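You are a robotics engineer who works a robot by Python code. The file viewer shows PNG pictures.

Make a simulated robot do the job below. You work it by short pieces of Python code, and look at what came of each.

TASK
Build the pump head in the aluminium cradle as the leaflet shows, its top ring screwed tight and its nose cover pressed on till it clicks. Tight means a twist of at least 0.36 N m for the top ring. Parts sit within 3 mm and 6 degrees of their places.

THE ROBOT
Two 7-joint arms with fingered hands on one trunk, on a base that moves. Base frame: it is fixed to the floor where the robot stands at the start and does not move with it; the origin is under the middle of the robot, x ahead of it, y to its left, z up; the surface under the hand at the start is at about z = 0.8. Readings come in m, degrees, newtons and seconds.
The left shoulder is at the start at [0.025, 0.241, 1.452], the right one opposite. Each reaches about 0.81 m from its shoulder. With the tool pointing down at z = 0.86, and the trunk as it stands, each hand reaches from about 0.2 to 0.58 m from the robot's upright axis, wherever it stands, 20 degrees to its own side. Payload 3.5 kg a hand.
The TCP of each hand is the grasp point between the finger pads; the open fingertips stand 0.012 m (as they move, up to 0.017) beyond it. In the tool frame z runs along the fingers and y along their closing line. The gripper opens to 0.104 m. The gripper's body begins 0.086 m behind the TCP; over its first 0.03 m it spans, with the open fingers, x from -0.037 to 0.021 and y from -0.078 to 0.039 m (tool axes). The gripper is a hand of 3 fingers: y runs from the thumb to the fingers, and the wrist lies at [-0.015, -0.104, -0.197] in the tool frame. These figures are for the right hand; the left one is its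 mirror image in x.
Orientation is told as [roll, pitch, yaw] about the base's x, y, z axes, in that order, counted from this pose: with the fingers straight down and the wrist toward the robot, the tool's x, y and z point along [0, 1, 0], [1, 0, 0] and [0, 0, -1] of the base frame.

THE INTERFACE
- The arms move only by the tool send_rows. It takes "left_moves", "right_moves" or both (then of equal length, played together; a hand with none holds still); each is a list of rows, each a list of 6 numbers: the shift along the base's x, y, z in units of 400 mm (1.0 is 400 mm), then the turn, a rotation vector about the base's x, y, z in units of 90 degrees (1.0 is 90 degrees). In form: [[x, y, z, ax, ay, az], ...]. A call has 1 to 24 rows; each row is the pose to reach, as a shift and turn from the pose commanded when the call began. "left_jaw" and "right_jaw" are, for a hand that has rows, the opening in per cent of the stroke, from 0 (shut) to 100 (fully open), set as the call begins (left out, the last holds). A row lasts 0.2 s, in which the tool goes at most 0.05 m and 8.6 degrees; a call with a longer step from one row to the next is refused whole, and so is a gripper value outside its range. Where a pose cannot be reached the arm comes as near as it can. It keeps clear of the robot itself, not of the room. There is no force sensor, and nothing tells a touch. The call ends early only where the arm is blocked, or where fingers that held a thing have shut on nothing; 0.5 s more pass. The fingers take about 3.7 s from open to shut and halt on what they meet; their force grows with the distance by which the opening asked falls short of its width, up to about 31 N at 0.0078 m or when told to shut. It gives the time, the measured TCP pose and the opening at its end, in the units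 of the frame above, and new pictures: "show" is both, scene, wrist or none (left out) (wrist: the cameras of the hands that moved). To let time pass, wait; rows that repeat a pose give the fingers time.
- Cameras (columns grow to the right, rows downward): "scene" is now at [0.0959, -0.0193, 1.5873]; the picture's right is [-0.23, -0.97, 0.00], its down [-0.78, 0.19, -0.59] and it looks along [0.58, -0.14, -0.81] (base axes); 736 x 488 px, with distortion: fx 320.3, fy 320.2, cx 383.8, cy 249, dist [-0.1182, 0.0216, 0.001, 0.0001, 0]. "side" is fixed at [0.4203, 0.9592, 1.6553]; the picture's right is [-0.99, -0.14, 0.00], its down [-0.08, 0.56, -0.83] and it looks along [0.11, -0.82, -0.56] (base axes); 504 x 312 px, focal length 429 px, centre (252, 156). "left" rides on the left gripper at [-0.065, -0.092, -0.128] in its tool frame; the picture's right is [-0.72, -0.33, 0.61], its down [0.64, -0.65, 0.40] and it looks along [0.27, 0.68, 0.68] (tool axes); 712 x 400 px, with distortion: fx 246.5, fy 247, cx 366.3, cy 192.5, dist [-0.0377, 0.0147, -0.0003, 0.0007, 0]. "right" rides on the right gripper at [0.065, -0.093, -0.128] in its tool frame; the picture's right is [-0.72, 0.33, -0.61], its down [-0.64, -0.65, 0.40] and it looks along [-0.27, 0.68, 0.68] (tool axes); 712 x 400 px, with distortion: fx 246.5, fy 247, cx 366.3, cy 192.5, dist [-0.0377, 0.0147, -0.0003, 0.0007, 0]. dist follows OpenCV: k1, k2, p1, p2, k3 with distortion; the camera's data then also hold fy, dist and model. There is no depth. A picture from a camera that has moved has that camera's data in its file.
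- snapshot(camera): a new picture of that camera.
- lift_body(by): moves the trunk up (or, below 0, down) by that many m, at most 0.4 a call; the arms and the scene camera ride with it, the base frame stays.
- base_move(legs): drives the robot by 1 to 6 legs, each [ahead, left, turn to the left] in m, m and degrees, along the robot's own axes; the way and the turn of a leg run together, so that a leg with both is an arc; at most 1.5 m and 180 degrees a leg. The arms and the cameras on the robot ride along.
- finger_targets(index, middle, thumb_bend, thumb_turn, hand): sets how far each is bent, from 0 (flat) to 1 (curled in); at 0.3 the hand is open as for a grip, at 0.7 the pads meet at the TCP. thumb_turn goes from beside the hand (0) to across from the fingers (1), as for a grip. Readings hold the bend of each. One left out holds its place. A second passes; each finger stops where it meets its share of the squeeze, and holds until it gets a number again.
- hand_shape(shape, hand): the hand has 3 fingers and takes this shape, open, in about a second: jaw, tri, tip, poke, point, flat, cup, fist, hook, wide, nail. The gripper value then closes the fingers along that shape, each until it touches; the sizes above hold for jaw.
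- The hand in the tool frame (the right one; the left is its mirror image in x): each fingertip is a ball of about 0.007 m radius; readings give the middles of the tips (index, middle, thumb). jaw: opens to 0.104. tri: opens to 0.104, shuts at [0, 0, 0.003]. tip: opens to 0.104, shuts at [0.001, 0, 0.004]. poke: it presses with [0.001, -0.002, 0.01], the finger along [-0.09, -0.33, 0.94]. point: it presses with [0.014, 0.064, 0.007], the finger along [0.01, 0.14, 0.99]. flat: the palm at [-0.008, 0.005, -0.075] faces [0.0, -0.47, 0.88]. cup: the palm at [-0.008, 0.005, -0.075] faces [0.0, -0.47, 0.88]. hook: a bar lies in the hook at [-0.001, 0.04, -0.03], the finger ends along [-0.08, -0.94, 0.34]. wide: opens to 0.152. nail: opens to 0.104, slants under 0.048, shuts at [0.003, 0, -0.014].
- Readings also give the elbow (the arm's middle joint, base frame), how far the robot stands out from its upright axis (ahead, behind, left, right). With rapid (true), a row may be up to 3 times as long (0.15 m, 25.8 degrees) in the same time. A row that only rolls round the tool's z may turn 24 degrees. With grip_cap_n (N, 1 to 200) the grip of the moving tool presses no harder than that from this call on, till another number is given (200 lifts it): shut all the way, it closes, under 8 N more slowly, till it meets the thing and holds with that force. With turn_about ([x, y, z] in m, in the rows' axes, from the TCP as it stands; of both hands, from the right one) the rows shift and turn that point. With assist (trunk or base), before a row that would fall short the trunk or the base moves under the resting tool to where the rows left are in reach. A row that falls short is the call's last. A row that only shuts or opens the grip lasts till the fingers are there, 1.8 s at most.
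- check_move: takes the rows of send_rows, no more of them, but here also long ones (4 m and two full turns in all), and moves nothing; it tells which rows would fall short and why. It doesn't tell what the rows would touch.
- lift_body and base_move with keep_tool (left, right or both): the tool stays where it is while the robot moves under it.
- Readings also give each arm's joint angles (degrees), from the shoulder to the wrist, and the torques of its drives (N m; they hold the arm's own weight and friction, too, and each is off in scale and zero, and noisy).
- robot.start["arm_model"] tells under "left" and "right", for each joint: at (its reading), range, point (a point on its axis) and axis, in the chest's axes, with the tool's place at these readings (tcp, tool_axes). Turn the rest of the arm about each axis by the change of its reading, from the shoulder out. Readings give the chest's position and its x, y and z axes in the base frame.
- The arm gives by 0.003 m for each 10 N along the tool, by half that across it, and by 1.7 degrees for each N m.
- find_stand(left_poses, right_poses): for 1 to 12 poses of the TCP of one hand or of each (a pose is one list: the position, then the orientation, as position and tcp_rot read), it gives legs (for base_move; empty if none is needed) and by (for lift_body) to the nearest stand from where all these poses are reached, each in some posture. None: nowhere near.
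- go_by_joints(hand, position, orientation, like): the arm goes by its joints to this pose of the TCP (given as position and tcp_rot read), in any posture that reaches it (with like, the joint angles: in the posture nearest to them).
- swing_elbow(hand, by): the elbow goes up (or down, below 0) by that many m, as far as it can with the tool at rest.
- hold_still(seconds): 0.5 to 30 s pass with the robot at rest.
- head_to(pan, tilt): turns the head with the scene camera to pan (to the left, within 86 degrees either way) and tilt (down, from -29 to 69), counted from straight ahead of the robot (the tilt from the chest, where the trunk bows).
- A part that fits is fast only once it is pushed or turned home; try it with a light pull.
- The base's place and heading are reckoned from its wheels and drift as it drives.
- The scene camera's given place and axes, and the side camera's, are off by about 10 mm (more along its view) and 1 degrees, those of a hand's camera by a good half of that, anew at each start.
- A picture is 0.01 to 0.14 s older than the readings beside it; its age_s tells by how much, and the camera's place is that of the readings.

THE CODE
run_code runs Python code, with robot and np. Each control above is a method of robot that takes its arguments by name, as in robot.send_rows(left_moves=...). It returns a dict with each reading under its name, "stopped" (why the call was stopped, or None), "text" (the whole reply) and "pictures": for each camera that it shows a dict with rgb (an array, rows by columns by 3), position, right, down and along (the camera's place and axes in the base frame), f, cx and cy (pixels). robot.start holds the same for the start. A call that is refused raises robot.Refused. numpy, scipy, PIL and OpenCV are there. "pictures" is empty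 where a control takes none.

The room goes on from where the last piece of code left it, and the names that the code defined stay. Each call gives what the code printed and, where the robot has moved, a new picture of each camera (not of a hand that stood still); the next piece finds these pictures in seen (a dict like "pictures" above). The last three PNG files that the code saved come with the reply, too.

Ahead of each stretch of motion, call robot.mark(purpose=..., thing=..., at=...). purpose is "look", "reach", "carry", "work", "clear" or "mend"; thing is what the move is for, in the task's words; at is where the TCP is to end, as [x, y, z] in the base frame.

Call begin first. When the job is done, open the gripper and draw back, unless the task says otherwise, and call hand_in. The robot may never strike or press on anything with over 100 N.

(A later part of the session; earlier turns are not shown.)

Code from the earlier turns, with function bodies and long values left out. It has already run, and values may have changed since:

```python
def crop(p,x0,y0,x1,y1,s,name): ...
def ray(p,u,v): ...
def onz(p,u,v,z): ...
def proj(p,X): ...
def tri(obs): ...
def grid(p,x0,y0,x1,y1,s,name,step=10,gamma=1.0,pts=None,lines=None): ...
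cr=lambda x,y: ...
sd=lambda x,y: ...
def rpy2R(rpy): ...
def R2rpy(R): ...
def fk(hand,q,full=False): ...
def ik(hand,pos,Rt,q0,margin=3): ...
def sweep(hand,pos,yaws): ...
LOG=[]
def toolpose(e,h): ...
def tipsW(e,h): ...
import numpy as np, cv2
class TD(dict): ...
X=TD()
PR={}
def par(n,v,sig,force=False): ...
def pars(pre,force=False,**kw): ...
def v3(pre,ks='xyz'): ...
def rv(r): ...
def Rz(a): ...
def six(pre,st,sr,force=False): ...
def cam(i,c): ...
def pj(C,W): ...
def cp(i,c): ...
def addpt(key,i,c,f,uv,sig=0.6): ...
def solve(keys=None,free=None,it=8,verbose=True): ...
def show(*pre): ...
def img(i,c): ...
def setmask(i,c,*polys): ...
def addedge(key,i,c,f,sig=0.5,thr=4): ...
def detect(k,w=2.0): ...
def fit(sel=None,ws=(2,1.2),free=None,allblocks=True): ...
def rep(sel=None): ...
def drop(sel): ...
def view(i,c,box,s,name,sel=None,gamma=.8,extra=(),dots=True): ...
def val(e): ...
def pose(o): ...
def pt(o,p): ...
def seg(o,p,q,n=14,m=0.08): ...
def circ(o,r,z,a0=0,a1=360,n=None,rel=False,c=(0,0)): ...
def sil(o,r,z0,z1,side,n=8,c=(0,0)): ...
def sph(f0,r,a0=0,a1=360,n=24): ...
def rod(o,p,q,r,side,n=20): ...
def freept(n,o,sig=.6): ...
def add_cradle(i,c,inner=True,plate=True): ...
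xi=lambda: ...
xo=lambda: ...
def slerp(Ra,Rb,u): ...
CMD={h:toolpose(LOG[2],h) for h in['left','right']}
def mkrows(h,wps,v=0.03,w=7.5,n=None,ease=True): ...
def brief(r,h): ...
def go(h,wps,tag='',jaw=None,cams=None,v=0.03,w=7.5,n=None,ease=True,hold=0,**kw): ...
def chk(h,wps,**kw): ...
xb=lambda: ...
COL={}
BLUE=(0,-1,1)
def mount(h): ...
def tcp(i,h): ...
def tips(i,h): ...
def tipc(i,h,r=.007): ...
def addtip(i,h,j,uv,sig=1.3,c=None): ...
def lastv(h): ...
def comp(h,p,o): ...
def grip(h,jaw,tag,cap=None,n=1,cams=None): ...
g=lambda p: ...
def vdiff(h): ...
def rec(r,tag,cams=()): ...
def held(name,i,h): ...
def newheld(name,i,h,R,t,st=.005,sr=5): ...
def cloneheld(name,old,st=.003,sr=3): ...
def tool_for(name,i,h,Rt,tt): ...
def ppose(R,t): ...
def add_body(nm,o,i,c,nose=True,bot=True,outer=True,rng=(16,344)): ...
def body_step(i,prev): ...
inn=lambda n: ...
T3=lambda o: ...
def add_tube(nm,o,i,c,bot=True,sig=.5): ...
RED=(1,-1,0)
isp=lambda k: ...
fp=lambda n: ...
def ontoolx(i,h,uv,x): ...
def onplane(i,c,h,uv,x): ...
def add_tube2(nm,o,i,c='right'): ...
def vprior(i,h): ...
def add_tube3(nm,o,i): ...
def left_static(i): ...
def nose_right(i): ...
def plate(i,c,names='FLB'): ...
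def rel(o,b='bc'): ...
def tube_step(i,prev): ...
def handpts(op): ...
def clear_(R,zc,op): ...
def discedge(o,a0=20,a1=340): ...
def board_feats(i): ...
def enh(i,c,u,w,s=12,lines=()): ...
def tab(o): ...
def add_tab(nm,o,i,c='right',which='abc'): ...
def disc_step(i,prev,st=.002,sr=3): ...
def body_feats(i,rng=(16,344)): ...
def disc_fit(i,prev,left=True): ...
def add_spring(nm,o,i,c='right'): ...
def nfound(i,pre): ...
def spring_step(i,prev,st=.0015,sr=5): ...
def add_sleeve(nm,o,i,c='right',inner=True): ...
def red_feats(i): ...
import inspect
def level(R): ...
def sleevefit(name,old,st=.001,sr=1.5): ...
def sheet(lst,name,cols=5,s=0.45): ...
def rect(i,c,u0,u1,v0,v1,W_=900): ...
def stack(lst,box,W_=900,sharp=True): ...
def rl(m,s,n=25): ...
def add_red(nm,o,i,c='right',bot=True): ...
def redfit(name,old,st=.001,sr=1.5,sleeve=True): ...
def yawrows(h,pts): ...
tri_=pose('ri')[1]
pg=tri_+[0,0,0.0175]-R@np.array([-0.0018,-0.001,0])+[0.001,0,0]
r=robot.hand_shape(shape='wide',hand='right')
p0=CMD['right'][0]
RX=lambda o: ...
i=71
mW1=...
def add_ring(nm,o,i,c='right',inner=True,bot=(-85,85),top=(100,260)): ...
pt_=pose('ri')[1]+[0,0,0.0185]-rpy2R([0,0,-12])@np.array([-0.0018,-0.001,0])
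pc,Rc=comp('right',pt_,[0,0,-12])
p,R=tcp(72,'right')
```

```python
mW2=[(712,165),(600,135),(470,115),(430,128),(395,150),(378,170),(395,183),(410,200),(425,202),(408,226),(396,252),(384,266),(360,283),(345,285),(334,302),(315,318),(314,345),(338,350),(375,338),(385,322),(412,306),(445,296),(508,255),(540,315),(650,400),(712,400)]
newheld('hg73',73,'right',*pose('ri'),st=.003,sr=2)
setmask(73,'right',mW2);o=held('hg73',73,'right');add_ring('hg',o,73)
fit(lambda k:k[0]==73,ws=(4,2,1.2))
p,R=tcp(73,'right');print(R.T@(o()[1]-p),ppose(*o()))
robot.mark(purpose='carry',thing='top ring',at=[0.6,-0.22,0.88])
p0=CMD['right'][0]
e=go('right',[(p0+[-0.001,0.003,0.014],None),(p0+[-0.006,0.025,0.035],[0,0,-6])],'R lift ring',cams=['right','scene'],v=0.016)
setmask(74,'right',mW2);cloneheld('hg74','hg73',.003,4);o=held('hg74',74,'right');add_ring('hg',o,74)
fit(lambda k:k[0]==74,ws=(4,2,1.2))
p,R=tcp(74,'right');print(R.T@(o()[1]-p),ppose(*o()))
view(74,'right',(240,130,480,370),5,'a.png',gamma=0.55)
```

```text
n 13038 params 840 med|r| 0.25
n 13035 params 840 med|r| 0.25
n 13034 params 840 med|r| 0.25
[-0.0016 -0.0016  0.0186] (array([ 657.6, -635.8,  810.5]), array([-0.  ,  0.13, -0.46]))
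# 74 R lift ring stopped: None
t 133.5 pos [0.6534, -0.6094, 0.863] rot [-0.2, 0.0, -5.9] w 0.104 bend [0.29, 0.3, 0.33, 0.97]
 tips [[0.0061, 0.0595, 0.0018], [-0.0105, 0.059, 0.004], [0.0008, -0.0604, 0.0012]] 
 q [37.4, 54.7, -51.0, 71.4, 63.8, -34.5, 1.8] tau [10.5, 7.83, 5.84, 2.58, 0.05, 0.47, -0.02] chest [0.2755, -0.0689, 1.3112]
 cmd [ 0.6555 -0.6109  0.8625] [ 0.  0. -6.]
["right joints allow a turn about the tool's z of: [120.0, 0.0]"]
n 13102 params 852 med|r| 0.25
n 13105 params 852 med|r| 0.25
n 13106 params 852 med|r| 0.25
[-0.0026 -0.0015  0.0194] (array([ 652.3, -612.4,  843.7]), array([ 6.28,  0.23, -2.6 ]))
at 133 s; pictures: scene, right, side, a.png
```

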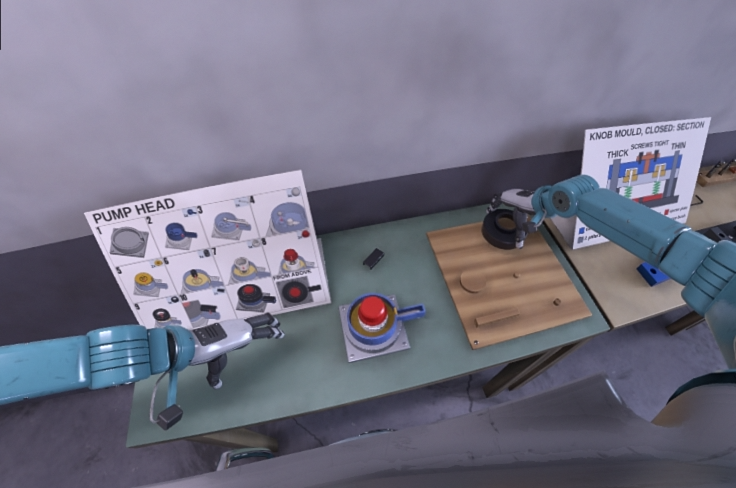

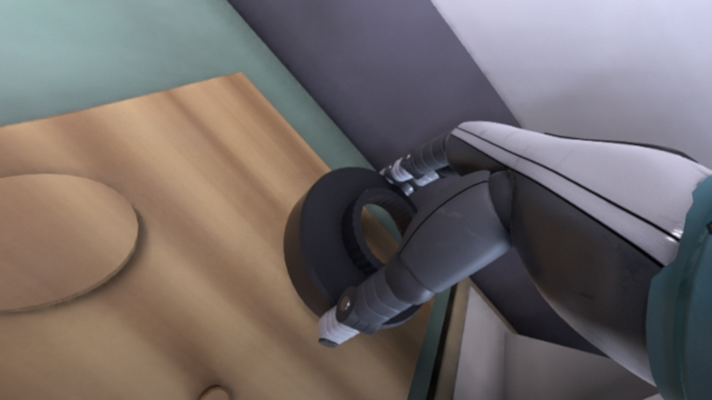

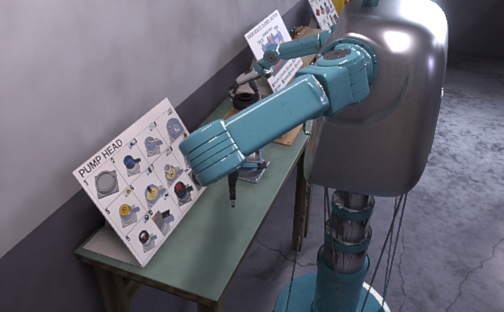

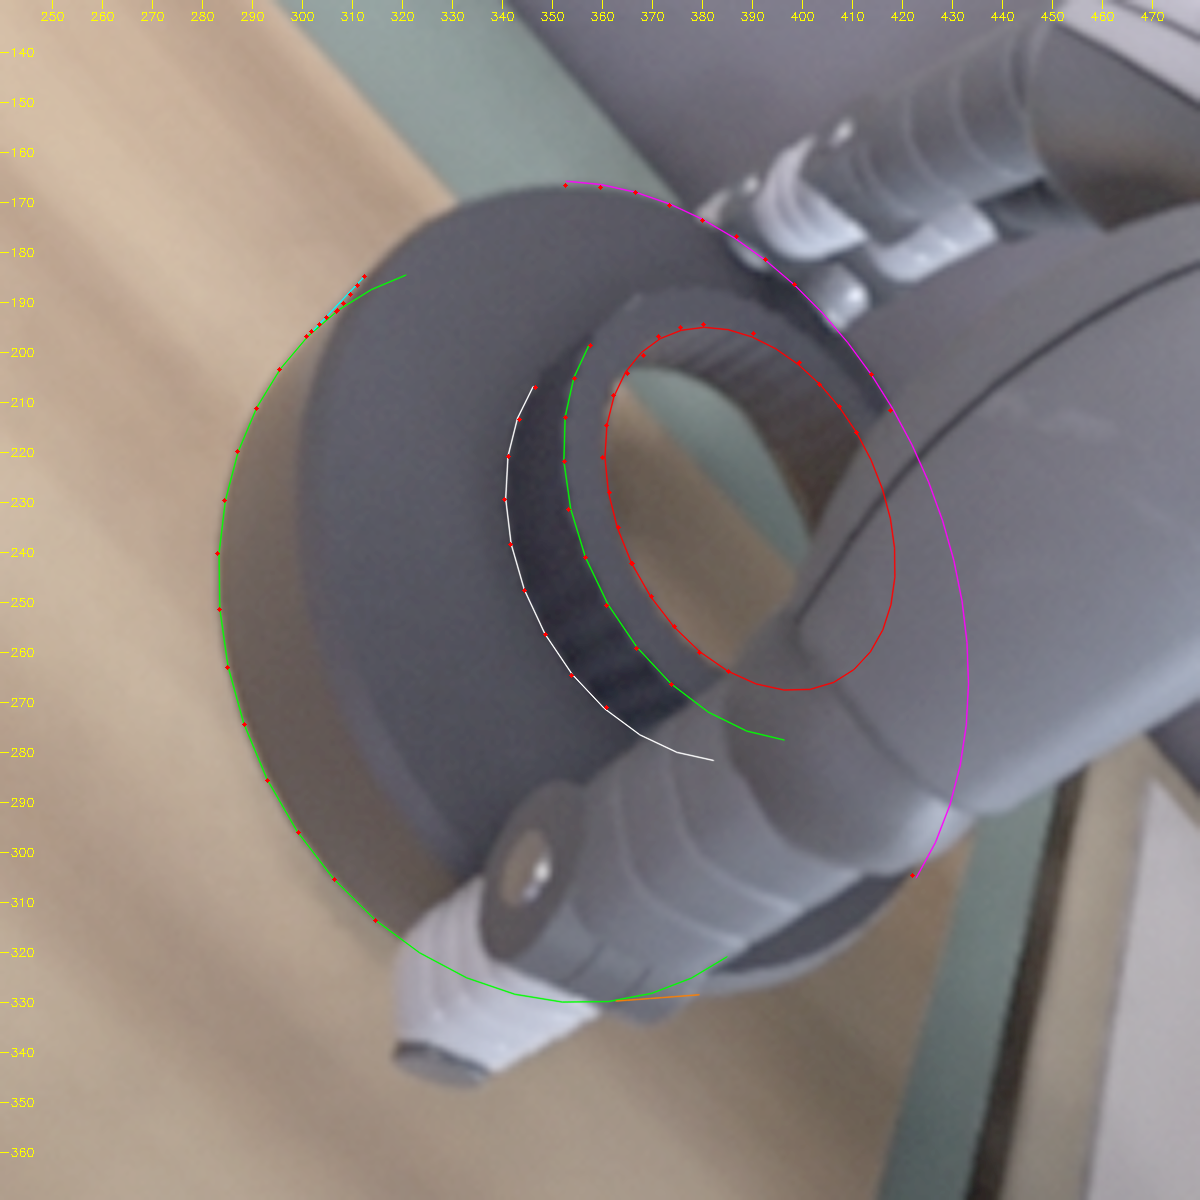

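```python
Ro,to=o()
tb=pose('bc')[1];tbn=pose('rs')[1];print(tb,tbn)
ctr=np.array([0.6002,-0.2200,0.9125])
p,R=tool_for('hg74',74,'right',Rz(np.radians(177))@level(Ro),ctr);print(p,R2rpy(R))
p0,R0_=CMD['right']
wps=[((0.625,-0.51,0.915),slerp(R0_,R,0.2)),((0.598,-0.39,0.943),slerp(R0_,R,0.5)),((0.596,-0.27,0.945),slerp(R0_,R,0.82)),(p+[0.001,0,0.001],R)]
chk('right',wps,v=0.035,w=8)
```

```text
[ 0.6005 -0.2195  0.8201] [ 0.5998 -0.22    0.8775]
[ 0.5983 -0.2215  0.9319] [  2.4593   0.3443 171.0241]
every row is in reach
right fingertips at the last pose, as now bent (base frame): [[0.537, -0.218, 0.93], [0.541, -0.201, 0.928], [0.657, -0.231, 0.932]]
at 133 s; pictures: scene, side
```

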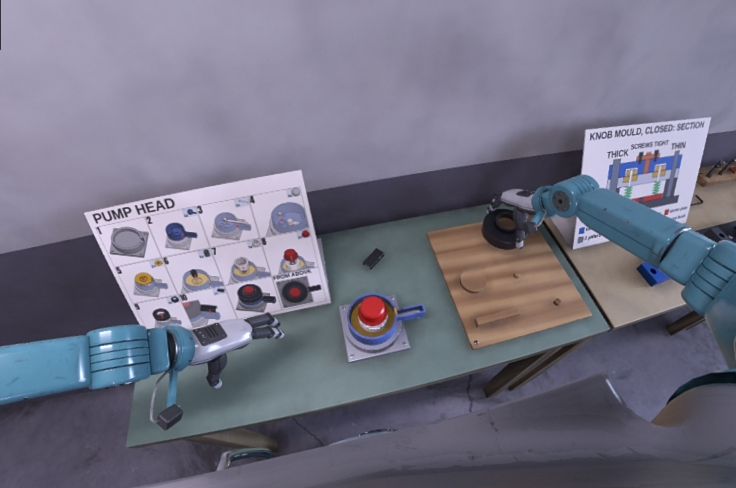

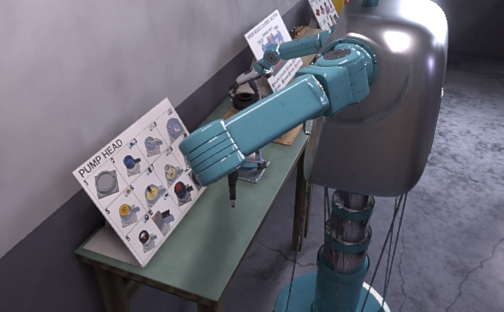

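```python
wps[-1]=(p+[0.001,0,0.003],R)
e=go('right',wps,'R ring above button',cams=['right','left','scene'],v=0.035,w=8)
i=len(LOG)-1
setmask(i,'right',mW2);cloneheld('hg75','hg74',.002,3);o=held('hg75',i,'right')
BX=[circ('bc','B.ro','B.h',n=72),circ('cr','cr.ro','cr.h',n=72),circ('rs','E.r','E.h',n=48),circ('rs','E.rf',0,n=48)]
view(i,'right',(190,130,450,370),4,'a.png',gamma=0.6,extra=RX(o)+BX)
view(i,'left',(290,0,460,130),6,'b.png',gamma=0.6,extra=RX(o)+BX)
view(i,'scene',(320,250,460,370),7,'c.png',gamma=0.6)
```

```text
# 75 R ring above button stopped: None
t 138.6 pos [0.5981, -0.2215, 0.9347] rot [2.5, 0.2, 171.0] w 0.1 bend [0.3, 0.3, 0.34, 0.97]
 tips [[0.0061, 0.0595, 0.0018], [-0.0105, 0.059, 0.004], [0.0004, -0.0602, 0.0007]] 
 q [69.1, 8.2, -87.2, 68.1, 97.0, -103.5, -123.0] tau [14.45, -1.9, 4.98, 1.28, 0.53, -0.65, -0.05] chest [0.2763, -0.0715, 1.3115]
 cmd [ 0.5993 -0.2215  0.9349] [  2.5   0.3 171. ]
["right joints allow a turn about the tool's z of: [210.0, -70.0]"]
at 139 s; pictures: scene, right, side, a.png, b.png, c.png
```

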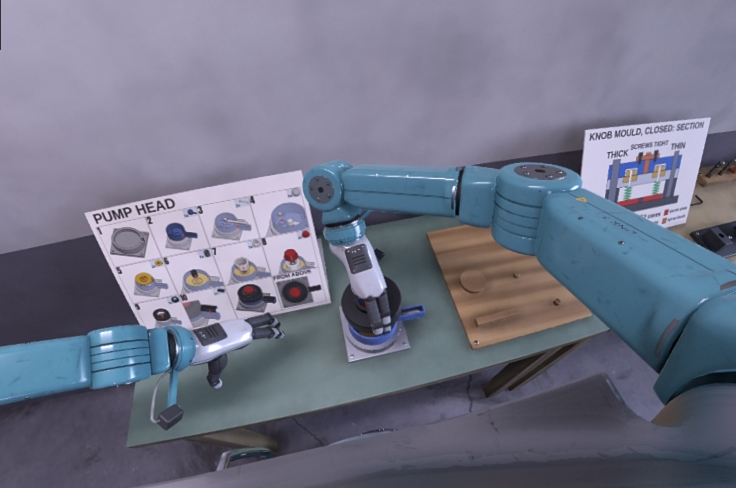

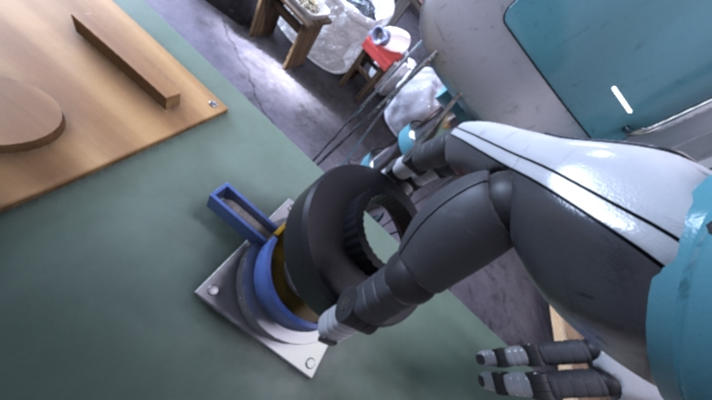

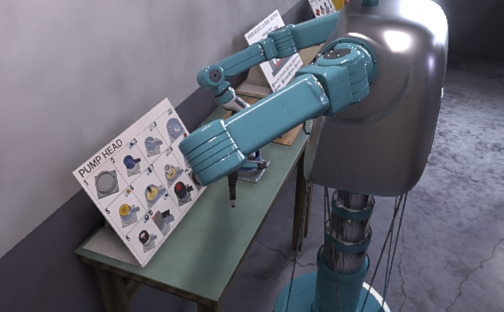

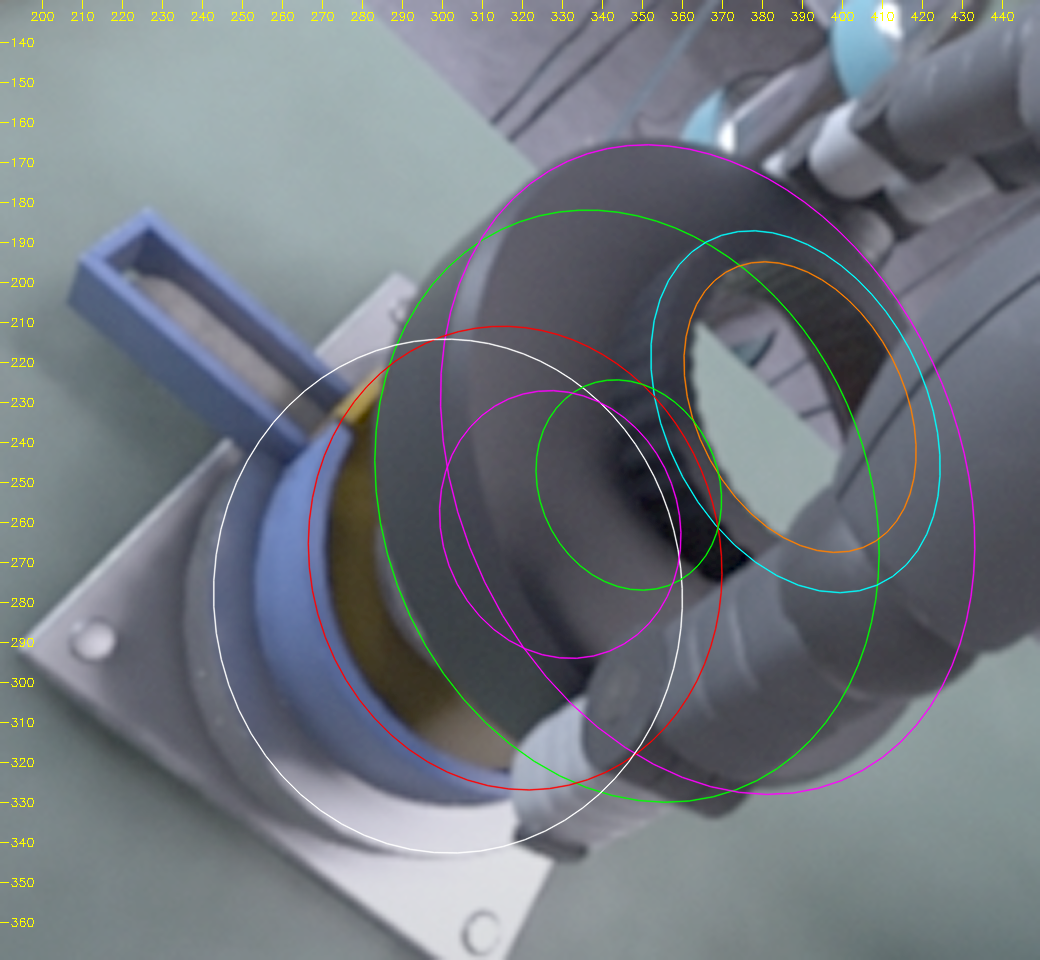

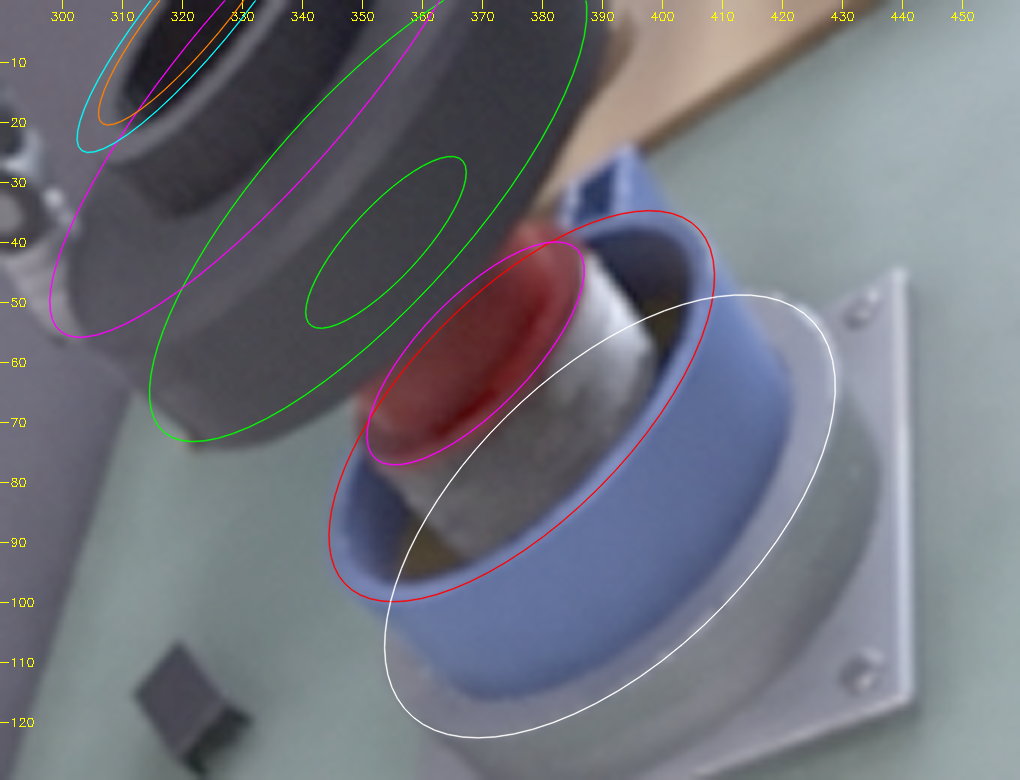

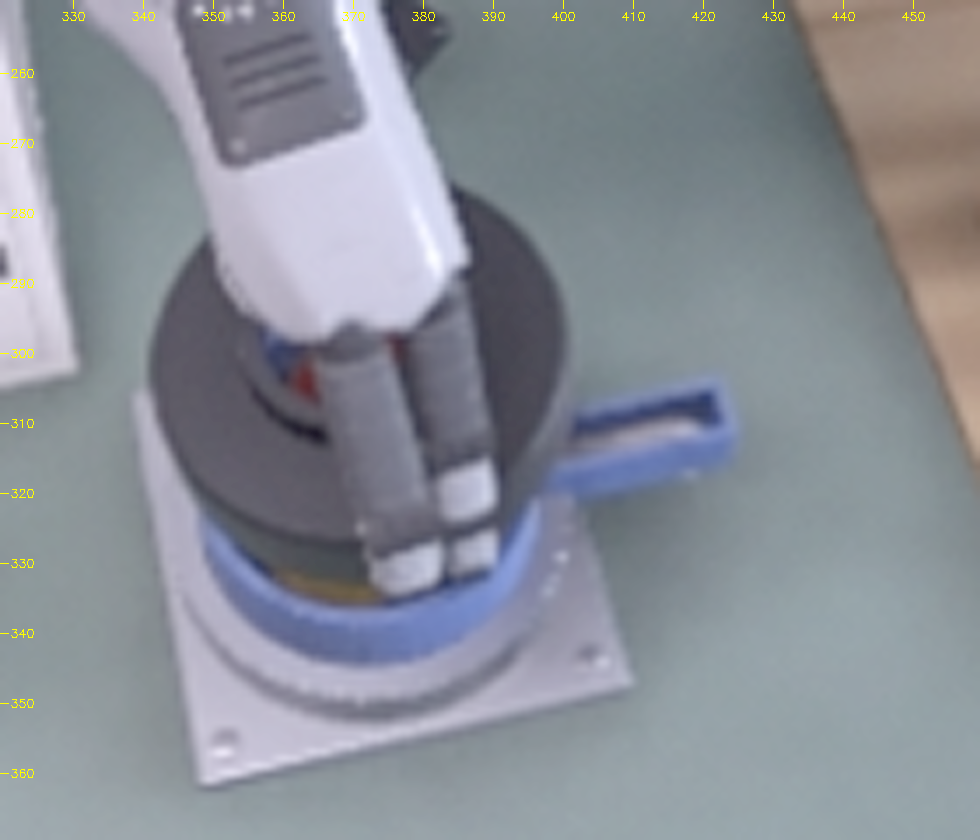

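```python
def loosen(i,c,st=.004,sr=.7,like=None):
    cam(i,c)
    for k in 'xyzabc':
        n='v%d%s.%s'%(i,c,k);m=PR[n][0]
        if like is not None:
            n0='v%d%s.%s'%(like,c,k);X[n]=X[n0]
        PR[n]=(m,st if k in 'xyz' else np.radians(sr))
i=75
loosen(75,'right');loosen(75,'scene',.003,.3)
def near(i,c,fs,uv):
    d=[np.linalg.norm(np.array(pj(cam(i,c),np.atleast_2d(f(cam(i,c)) if len(inspect.signature(f).parameters) else f())))[0]-uv) for f in fs]
    k=int(np.argmin(d));print(uv,k,round(d[k],1));return fs[k]
scr=[pt('cr',(a+'cr.s',b+'cr.s','cr.hs')) for a in('','-') for b in ('','-')]
ncs=[pt('bc',('B.L',b+'B.nw','B.nh')) for b in ('','-')]
for k,(fs,uv) in enumerate([(scr,(212.7,289.7)),(scr,(309.8,362.8)),(ncs,(227,181.7)),(ncs,(208.7,194.5))]):
    addpt('q%d'%k,75,'right',near(75,'right',fs,np.array(uv)),uv,sig=.8)
solve()
view(i,'right',(190,160,350,390),5,'a.png',gamma=0.7,extra=BX+[seg('bc',(.05,s+'B.nw',z),('B.L',s+'B.nw',z),5,0) for s in('','-') for z in (0,'B.nh')]+[seg('cr',(a+'cr.w','-cr.w','cr.hp'),(a+'cr.w','cr.w','cr.hp'),5,0) for a in('','-')]+[seg('cr',('-cr.w',a+'cr.w','cr.hp'),('cr.w',a+'cr.w','cr.hp'),5,0) for a in('','-')])
show('v75right','mright')
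```

```text
[212.7 289.7] 0 1.9
[309.8 362.8] 2 1.1
[227.  181.7] 1 1.0
[208.7 194.5] 0 2.2
n 13114 params 858 med|r| 0.25
v75right x=-1.84(2.42) y=0.34(2.33) z=0.28(1.36) a=0.01(0.50) b=0.04(0.55) c=-0.20(0.29)
mright x=-5.45(0.23) y=5.34(0.20) z=0.33(0.28) a=-0.28(0.03) b=-0.25(0.04) c=-0.10(0.03)
at 139 s; pictures: a.png
```

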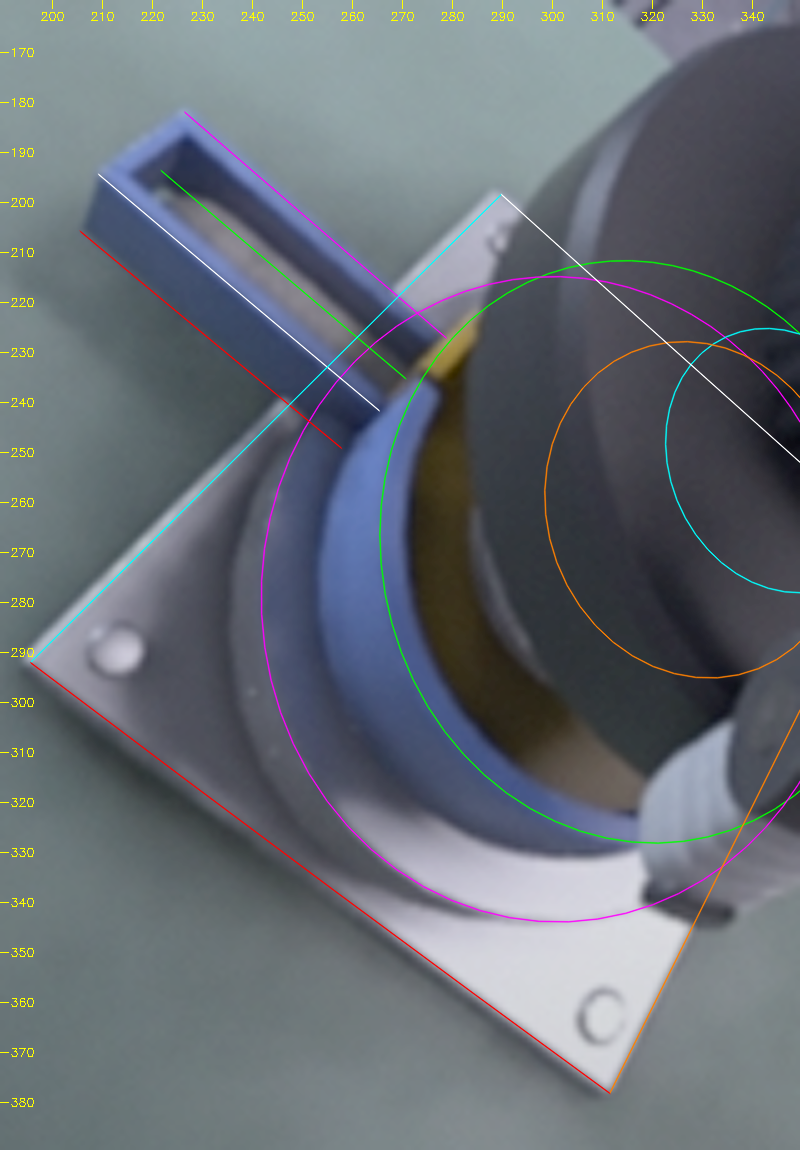

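```python
def nose_feats2(i):
    addedge('bc.nf',i,'right',seg('bc',(.072,'-B.nw','B.nh'),(.107,'-B.nw','B.nh'),12,0));COL[i,'right','bc.nf']=BLUE
    addedge('bc.nb2',i,'right',seg('bc',(.072,'B.nw',0),(.108,'B.nw',0),12,0));COL[i,'right','bc.nb2']=BLUE
    addedge('bc.ne',i,'right',seg('bc',('B.L',-.007,'B.nh'),('B.L',.007,'B.nh'),8,0));COL[i,'right','bc.ne']=BLUE
def ringfit(name,old,st=.002,sr=3,ws=(3,1.5,1.2),first=False,lefttop=True):
    i=len(LOG)-1
    if not first:
        loosen(i,'right',.0015,.2);setmask(i,'right',mW2)
    cloneheld(name,old,st,sr);o=held(name,i,'right')
    add_ring('hg',o,i);nose_feats2(i)
    left_static(i);drop(lambda k:k[0]==i and k[1]=='left' and k[2] in('bc.inL',))
    addedge('hg.bot',i,'left',circ(o,'G.ro',0,-75,75,24,rel=True))
    addedge('hg.ct',i,'left',circ(o,'G.rc','G.hc',-70,70,14,rel=True),thr=2)
    addedge('hg.cf',i,'left',circ(o,'G.rc','G.hs',-70,70,14,rel=True),thr=2)
    for s_ in(-1,1): addedge('hg.s%d'%s_,i,'left',sil(o,'G.ro',0.001,0.012,s_,6))
    fit(lambda k:k[0]==i,ws=ws)
    print('rel bc',rel(o,'bc'),'abs',ppose(*o()),'bore',np.round((o()[1]+o()[0][:,2]*X['G.hb'])*1000,1),'bc',ppose(*pose('bc'))[0],'btn',ppose(*pose('rs'))[0])
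    p,R=tcp(i,'right');print('in tool',np.round(R.T@(o()[1]-p)*1000,1),np.round(np.degrees(R.T@o()[0][:,2]),1))
    view(i,'right',(190,130,450,370),4,'a.png',gamma=0.6)
    view(i,'left',(290,0,460,130),6,'b.png',gamma=0.6)
    return o
loosen(75,'right',.0015,.2)
o=ringfit('hg75','hg74',.004,6,ws=(7,4,3,1.5,1.2),first=True)
view(75,'scene',(320,250,460,370),7,'c.png',gamma=0.6,extra=RX(o)+BX[:2])
```

```text
n 13301 params 870 med|r| 0.25
n 13299 params 870 med|r| 0.25
n 13297 params 870 med|r| 0.25
n 13295 params 870 med|r| 0.25
n 13294 params 870 med|r| 0.25
rel bc (array([ 2. , -2.3, 92.8]), array([-72.31,  -1.24,   3.55])) abs (array([ 597.9, -220.8,  912.9]), array([-176.73,   -1.24,    3.55])) bore [ 598.3 -219.2  938. ] bc [ 600.6 -219.5  820.1] btn [ 599.9 -220.1  877.4]
in tool [-1.  -0.3 20.1] [ -1.2  -0.8 -57.3]
at 139 s; pictures: a.png, b.png, c.png
```

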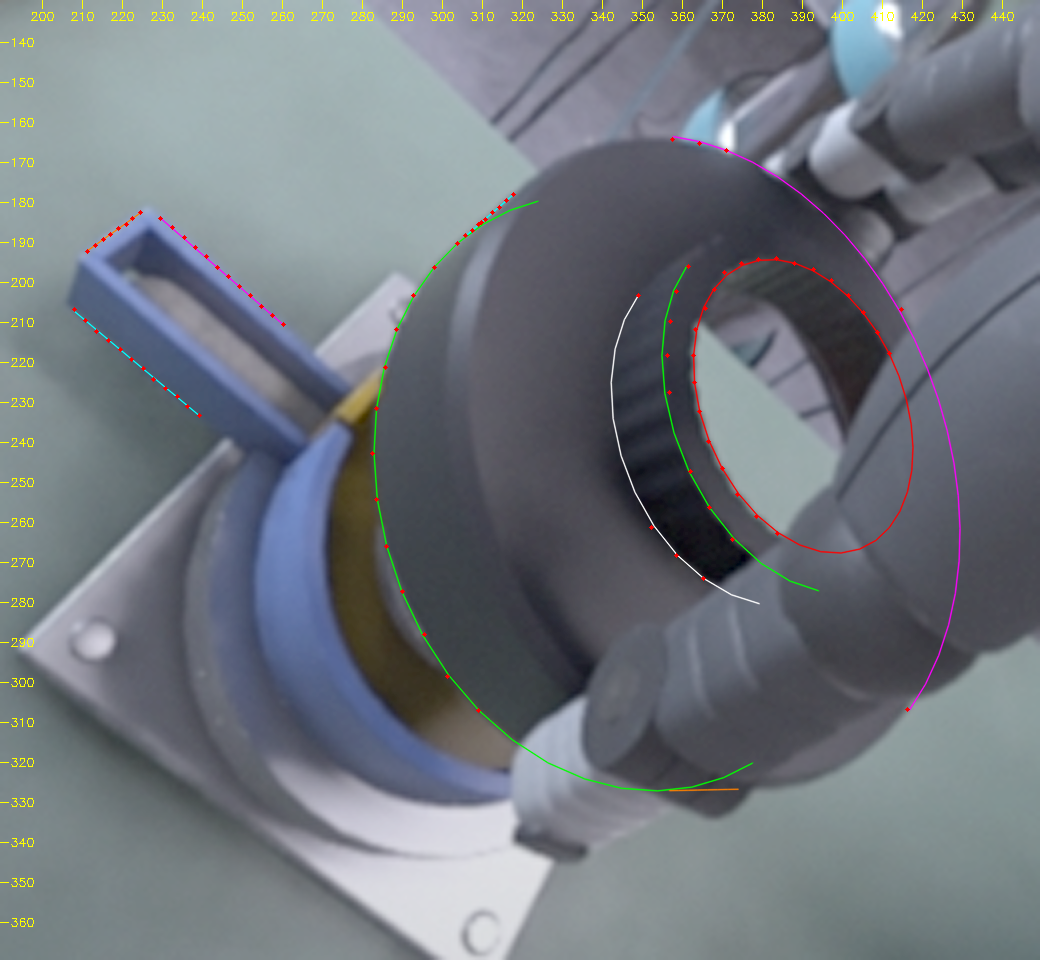

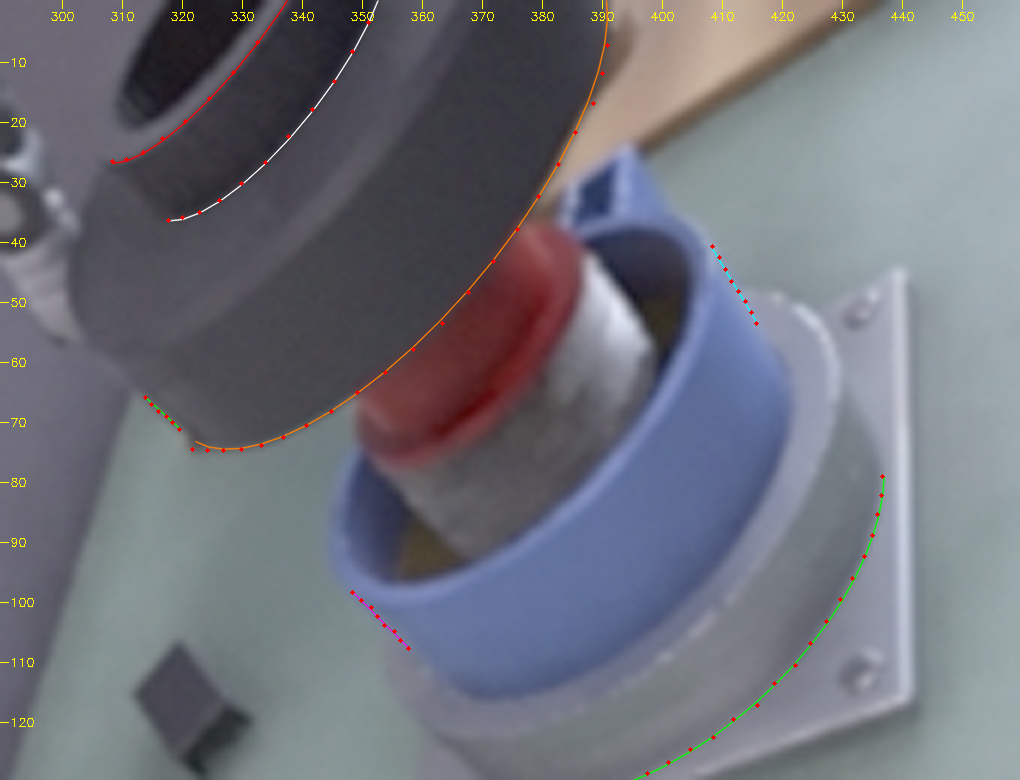

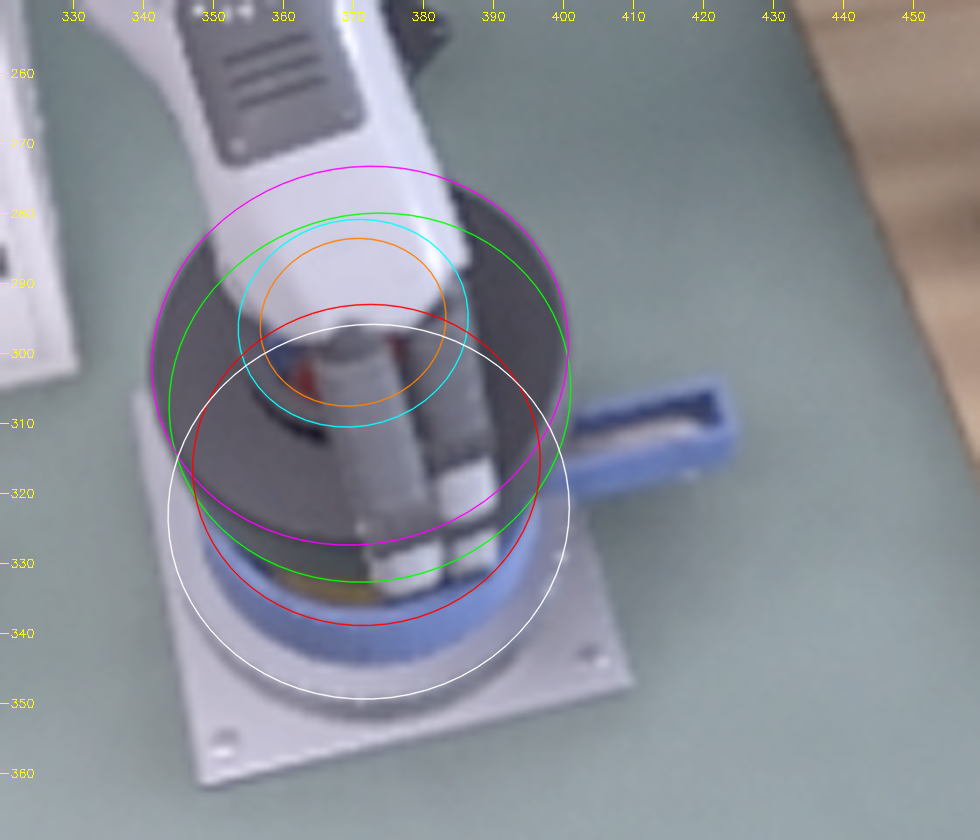

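```python
Ro,to=o()
p,R=tool_for('hg75',75,'right',level(Ro),np.array([0.6001,-0.2203,0.8845]))
pc,Rc=comp('right',p,R);print(p,R2rpy(R),pc,R2rpy(Rc))
e=go('right',[(pc+[0,0,0.012],Rc),(pc,Rc)],'R ring at button',cams=['right','left','scene'],v=0.008)
o=ringfit('hg76','hg75',.0015,3,ws=(4,2,1.2))
view(76,'scene',(320,250,460,370),7,'c.png',gamma=0.6,extra=RX(o)+BX[:2])
```

```text
[ 0.5993 -0.2216  0.9046] [ -1.1512   0.7604 171.0025] [ 0.6012 -0.2223  0.9065] [ -1.2755   0.796  170.9883]
# 76 R ring at button stopped: None
t 139.9 pos [0.5989, -0.2228, 0.9054] rot [-1.3, 0.7, 171.1] w 0.0999 bend [0.3, 0.3, 0.34, 0.97]
 tips [[0.0061, 0.0595, 0.0018], [-0.0105, 0.059, 0.004], [0.0004, -0.0602, 0.0007]] 
 q [66.1, 8.9, -87.0, 65.7, 95.0, -99.9, -128.4] tau [13.46, -2.03, 5.05, 1.87, 0.33, -0.44, 0.01] chest [0.2763, -0.0715, 1.3116]
 cmd [ 0.6012 -0.2223  0.9065] [ -1.3   0.8 171. ]
["right joints allow a turn about the tool's z of: [230.0, -70.0]"]
n 13492 params 888 med|r| 0.25
n 13487 params 888 med|r| 0.25
n 13486 params 888 med|r| 0.25
rel bc (array([ 1.7, -1.6, 63.8]), array([-72.18,  -0.29,   0.17])) abs (array([ 598.6, -220.7,  883.9]), array([-176.6 ,   -0.29,    0.17])) bore [ 598.8 -220.6  909.1] bc [ 600.6 -219.4  820.1] btn [ 599.9 -220.   877.3]
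in tool [-1.  -0.  20.3] [ -1.5  -0.8 -57.3]
at 140 s; pictures: scene, right, side, a.png, b.png, c.png
```

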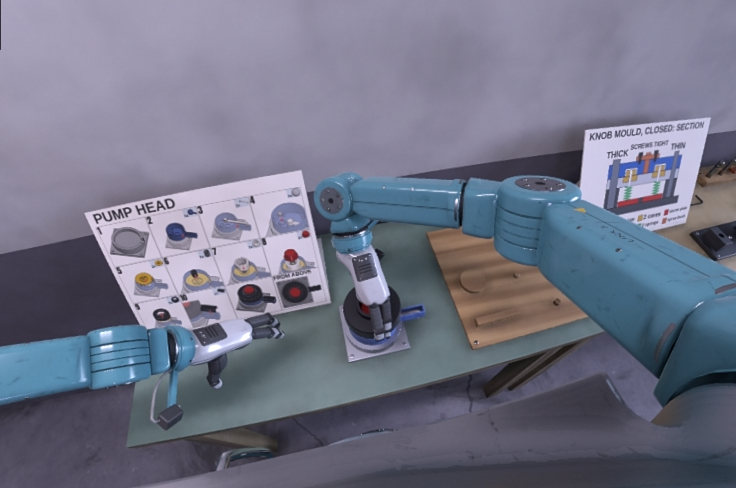

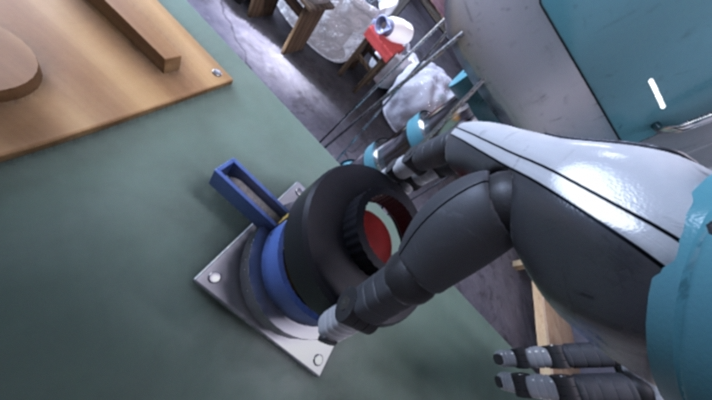

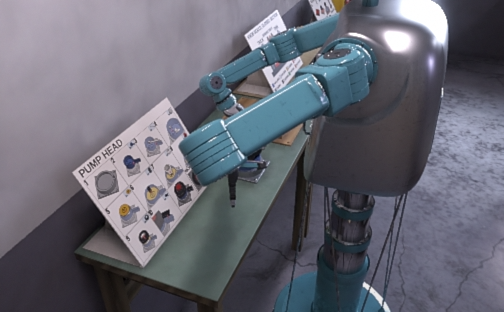

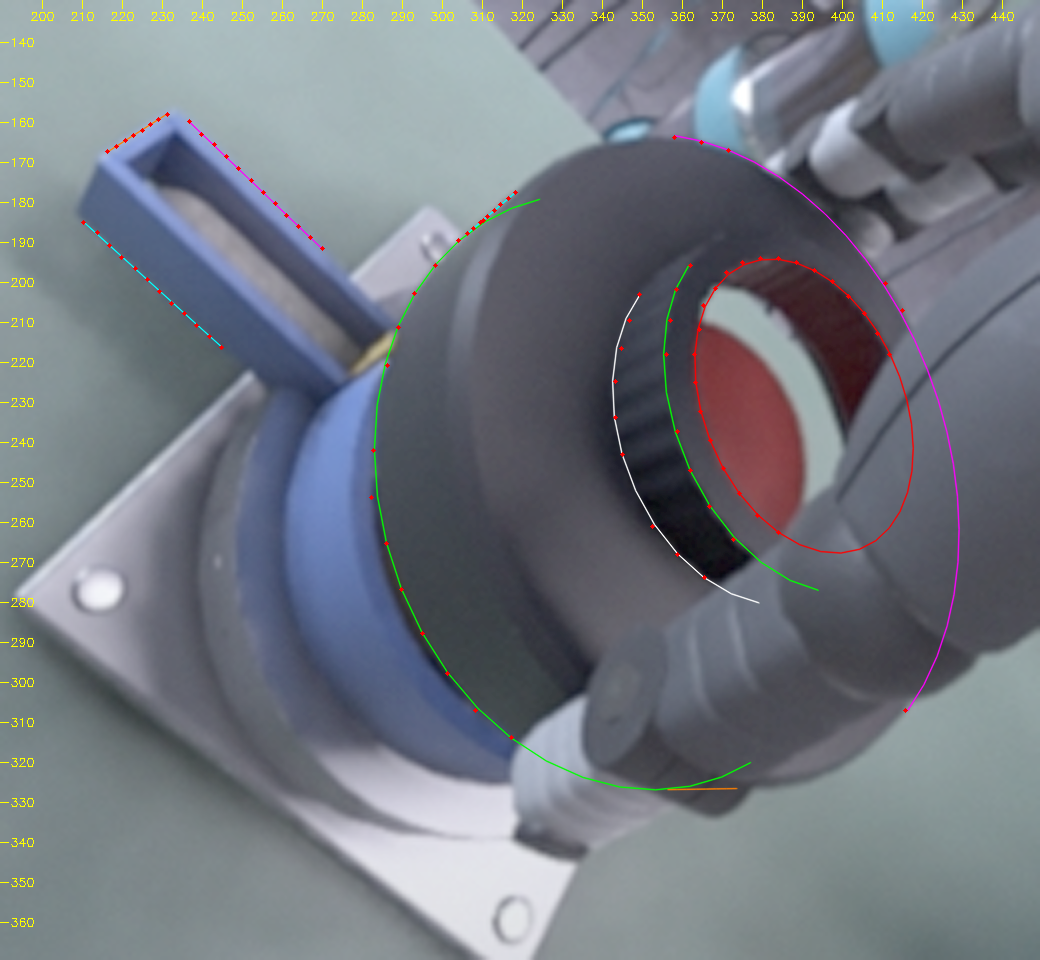

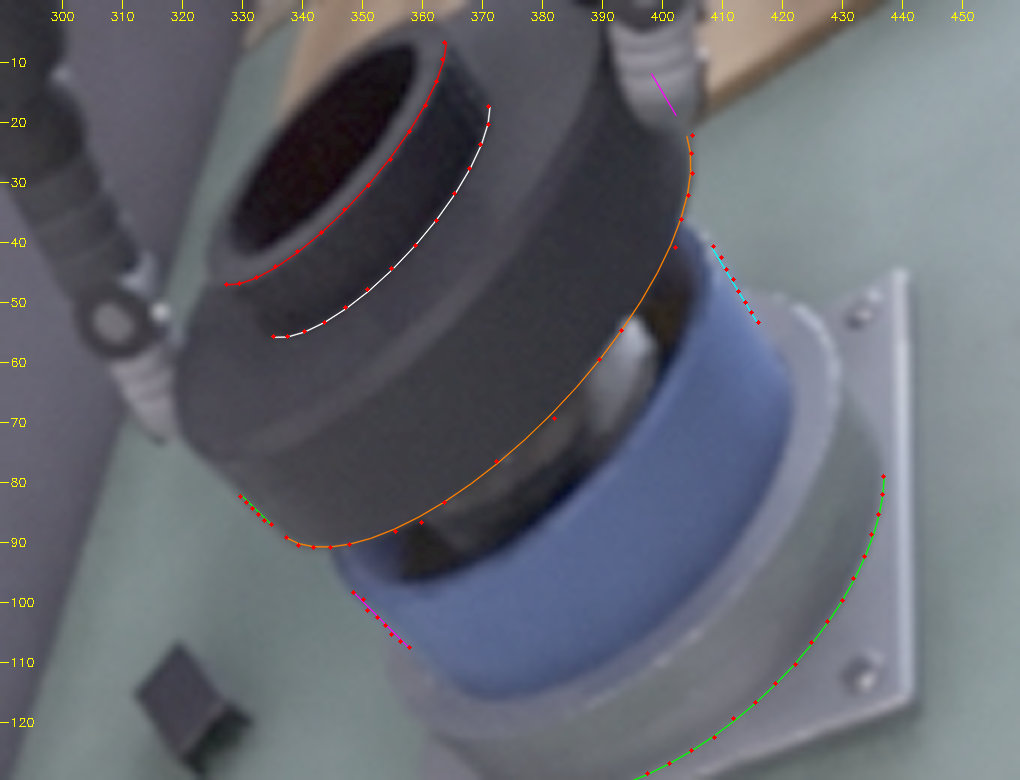

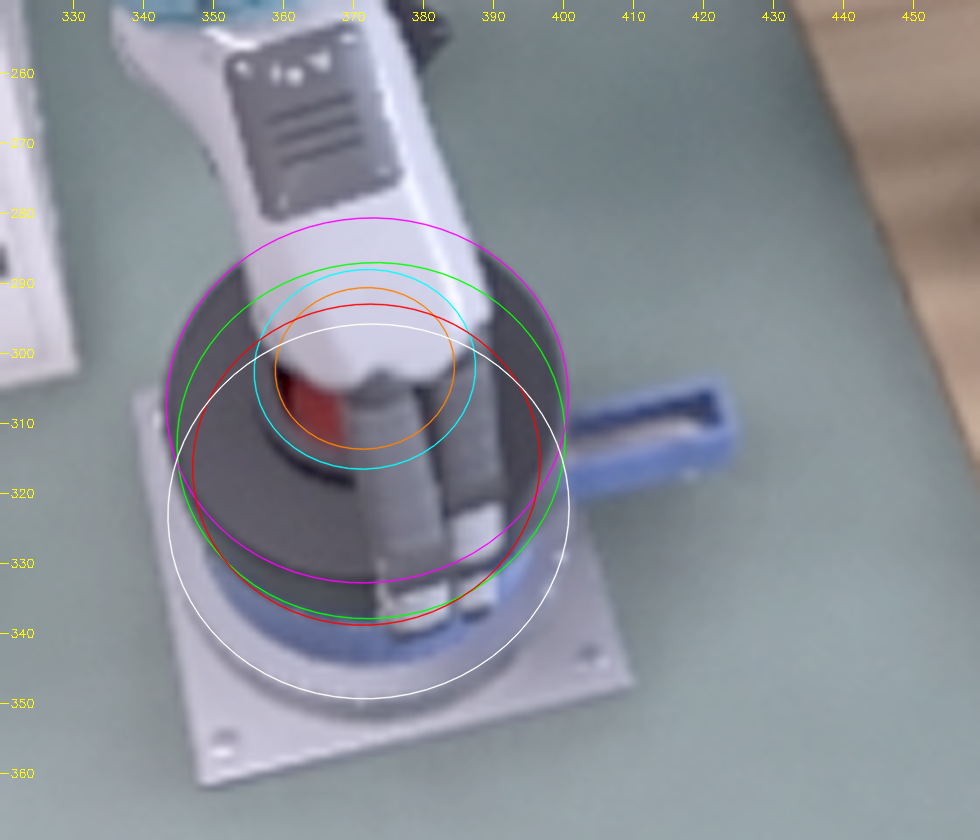

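```python
addedge('rs.top',76,'right',circ('rs','E.r','E.h',125,235,14,rel=True));COL[76,'right','rs.top']=RED
addedge('hg.in',76,'left',circ(o,'G.ri','G.hc',n=30,rel=True),thr=2)
fit(lambda k:k[0]==76,ws=(3,1.2))
Rb,tb_=pose('rs');print(ppose(*o()),ppose(Rb,tb_),np.round((tb_+Rb[:,2]*X['E.h'])*1000,1))
Ro,to=o();tgt=np.array([0.6002,-0.2200])
d=np.r_[tgt-to[:2],0];print(d)
pc,Rc=CMD['right']
if np.linalg.norm(d)<0.003:
    e=go('right',[(pc+d+[0,0,-0.003],Rc),(pc+d+[0,0,0.8685-to[2]],Rc)],'R ring over button',cams=['right','left','scene'],v=0.004)
    o=ringfit('hg77','hg76',.0015,3,ws=(4,2,1.2))
```

```text
n 13534 params 888 med|r| 0.25
n 13528 params 888 med|r| 0.25
(array([ 598.8, -220.2,  884.7]), array([-176.44,   -0.14,    0.78])) (array([ 600.3, -220.5,  876.7]), array([0.01, 0.43, 2.21])) [ 600.5 -221.6  904.2]
[0.0014 0.0002 0.    ]
# 77 R ring over button stopped: None
t 141.4 pos [0.6015, -0.2216, 0.8897] rot [-1.2, 0.6, 171.1] w 0.0999 bend [0.3, 0.3, 0.34, 0.97]
 tips [[0.0061, 0.0595, 0.0018], [-0.0105, 0.059, 0.004], [0.0004, -0.0602, 0.0007]] 
 q [64.9, 7.5, -87.5, 62.1, 93.8, -98.9, -130.8] tau [12.87, -1.97, 4.53, 1.47, 0.33, -0.48, -0.02] chest [0.2763, -0.0715, 1.3116]
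 cmd [ 0.6026 -0.2221  0.8903] [ -1.3   0.8 171. ]
["right joints allow a turn about the tool's z of: [240.0, -70.0]"]
n 13729 params 906 med|r| 0.25
n 13725 params 906 med|r| 0.25
n 13722 params 906 med|r| 0.25
rel bc (array([ 0.8,  0.2, 48.2]), array([-72.09,  -0.3 ,   0.79])) abs (array([ 600.6, -220.2,  868.3]), array([-176.52,   -0.3 ,    0.79])) bore [ 600.7 -219.8  893.7] bc [ 600.6 -219.4  820.1] btn [ 600.3 -220.5  876.6]
in tool [-0.9  0.3 21. ] [ -2.   -0.8 -57.3]
at 141 s; pictures: scene, right, side, a.png, b.png
```

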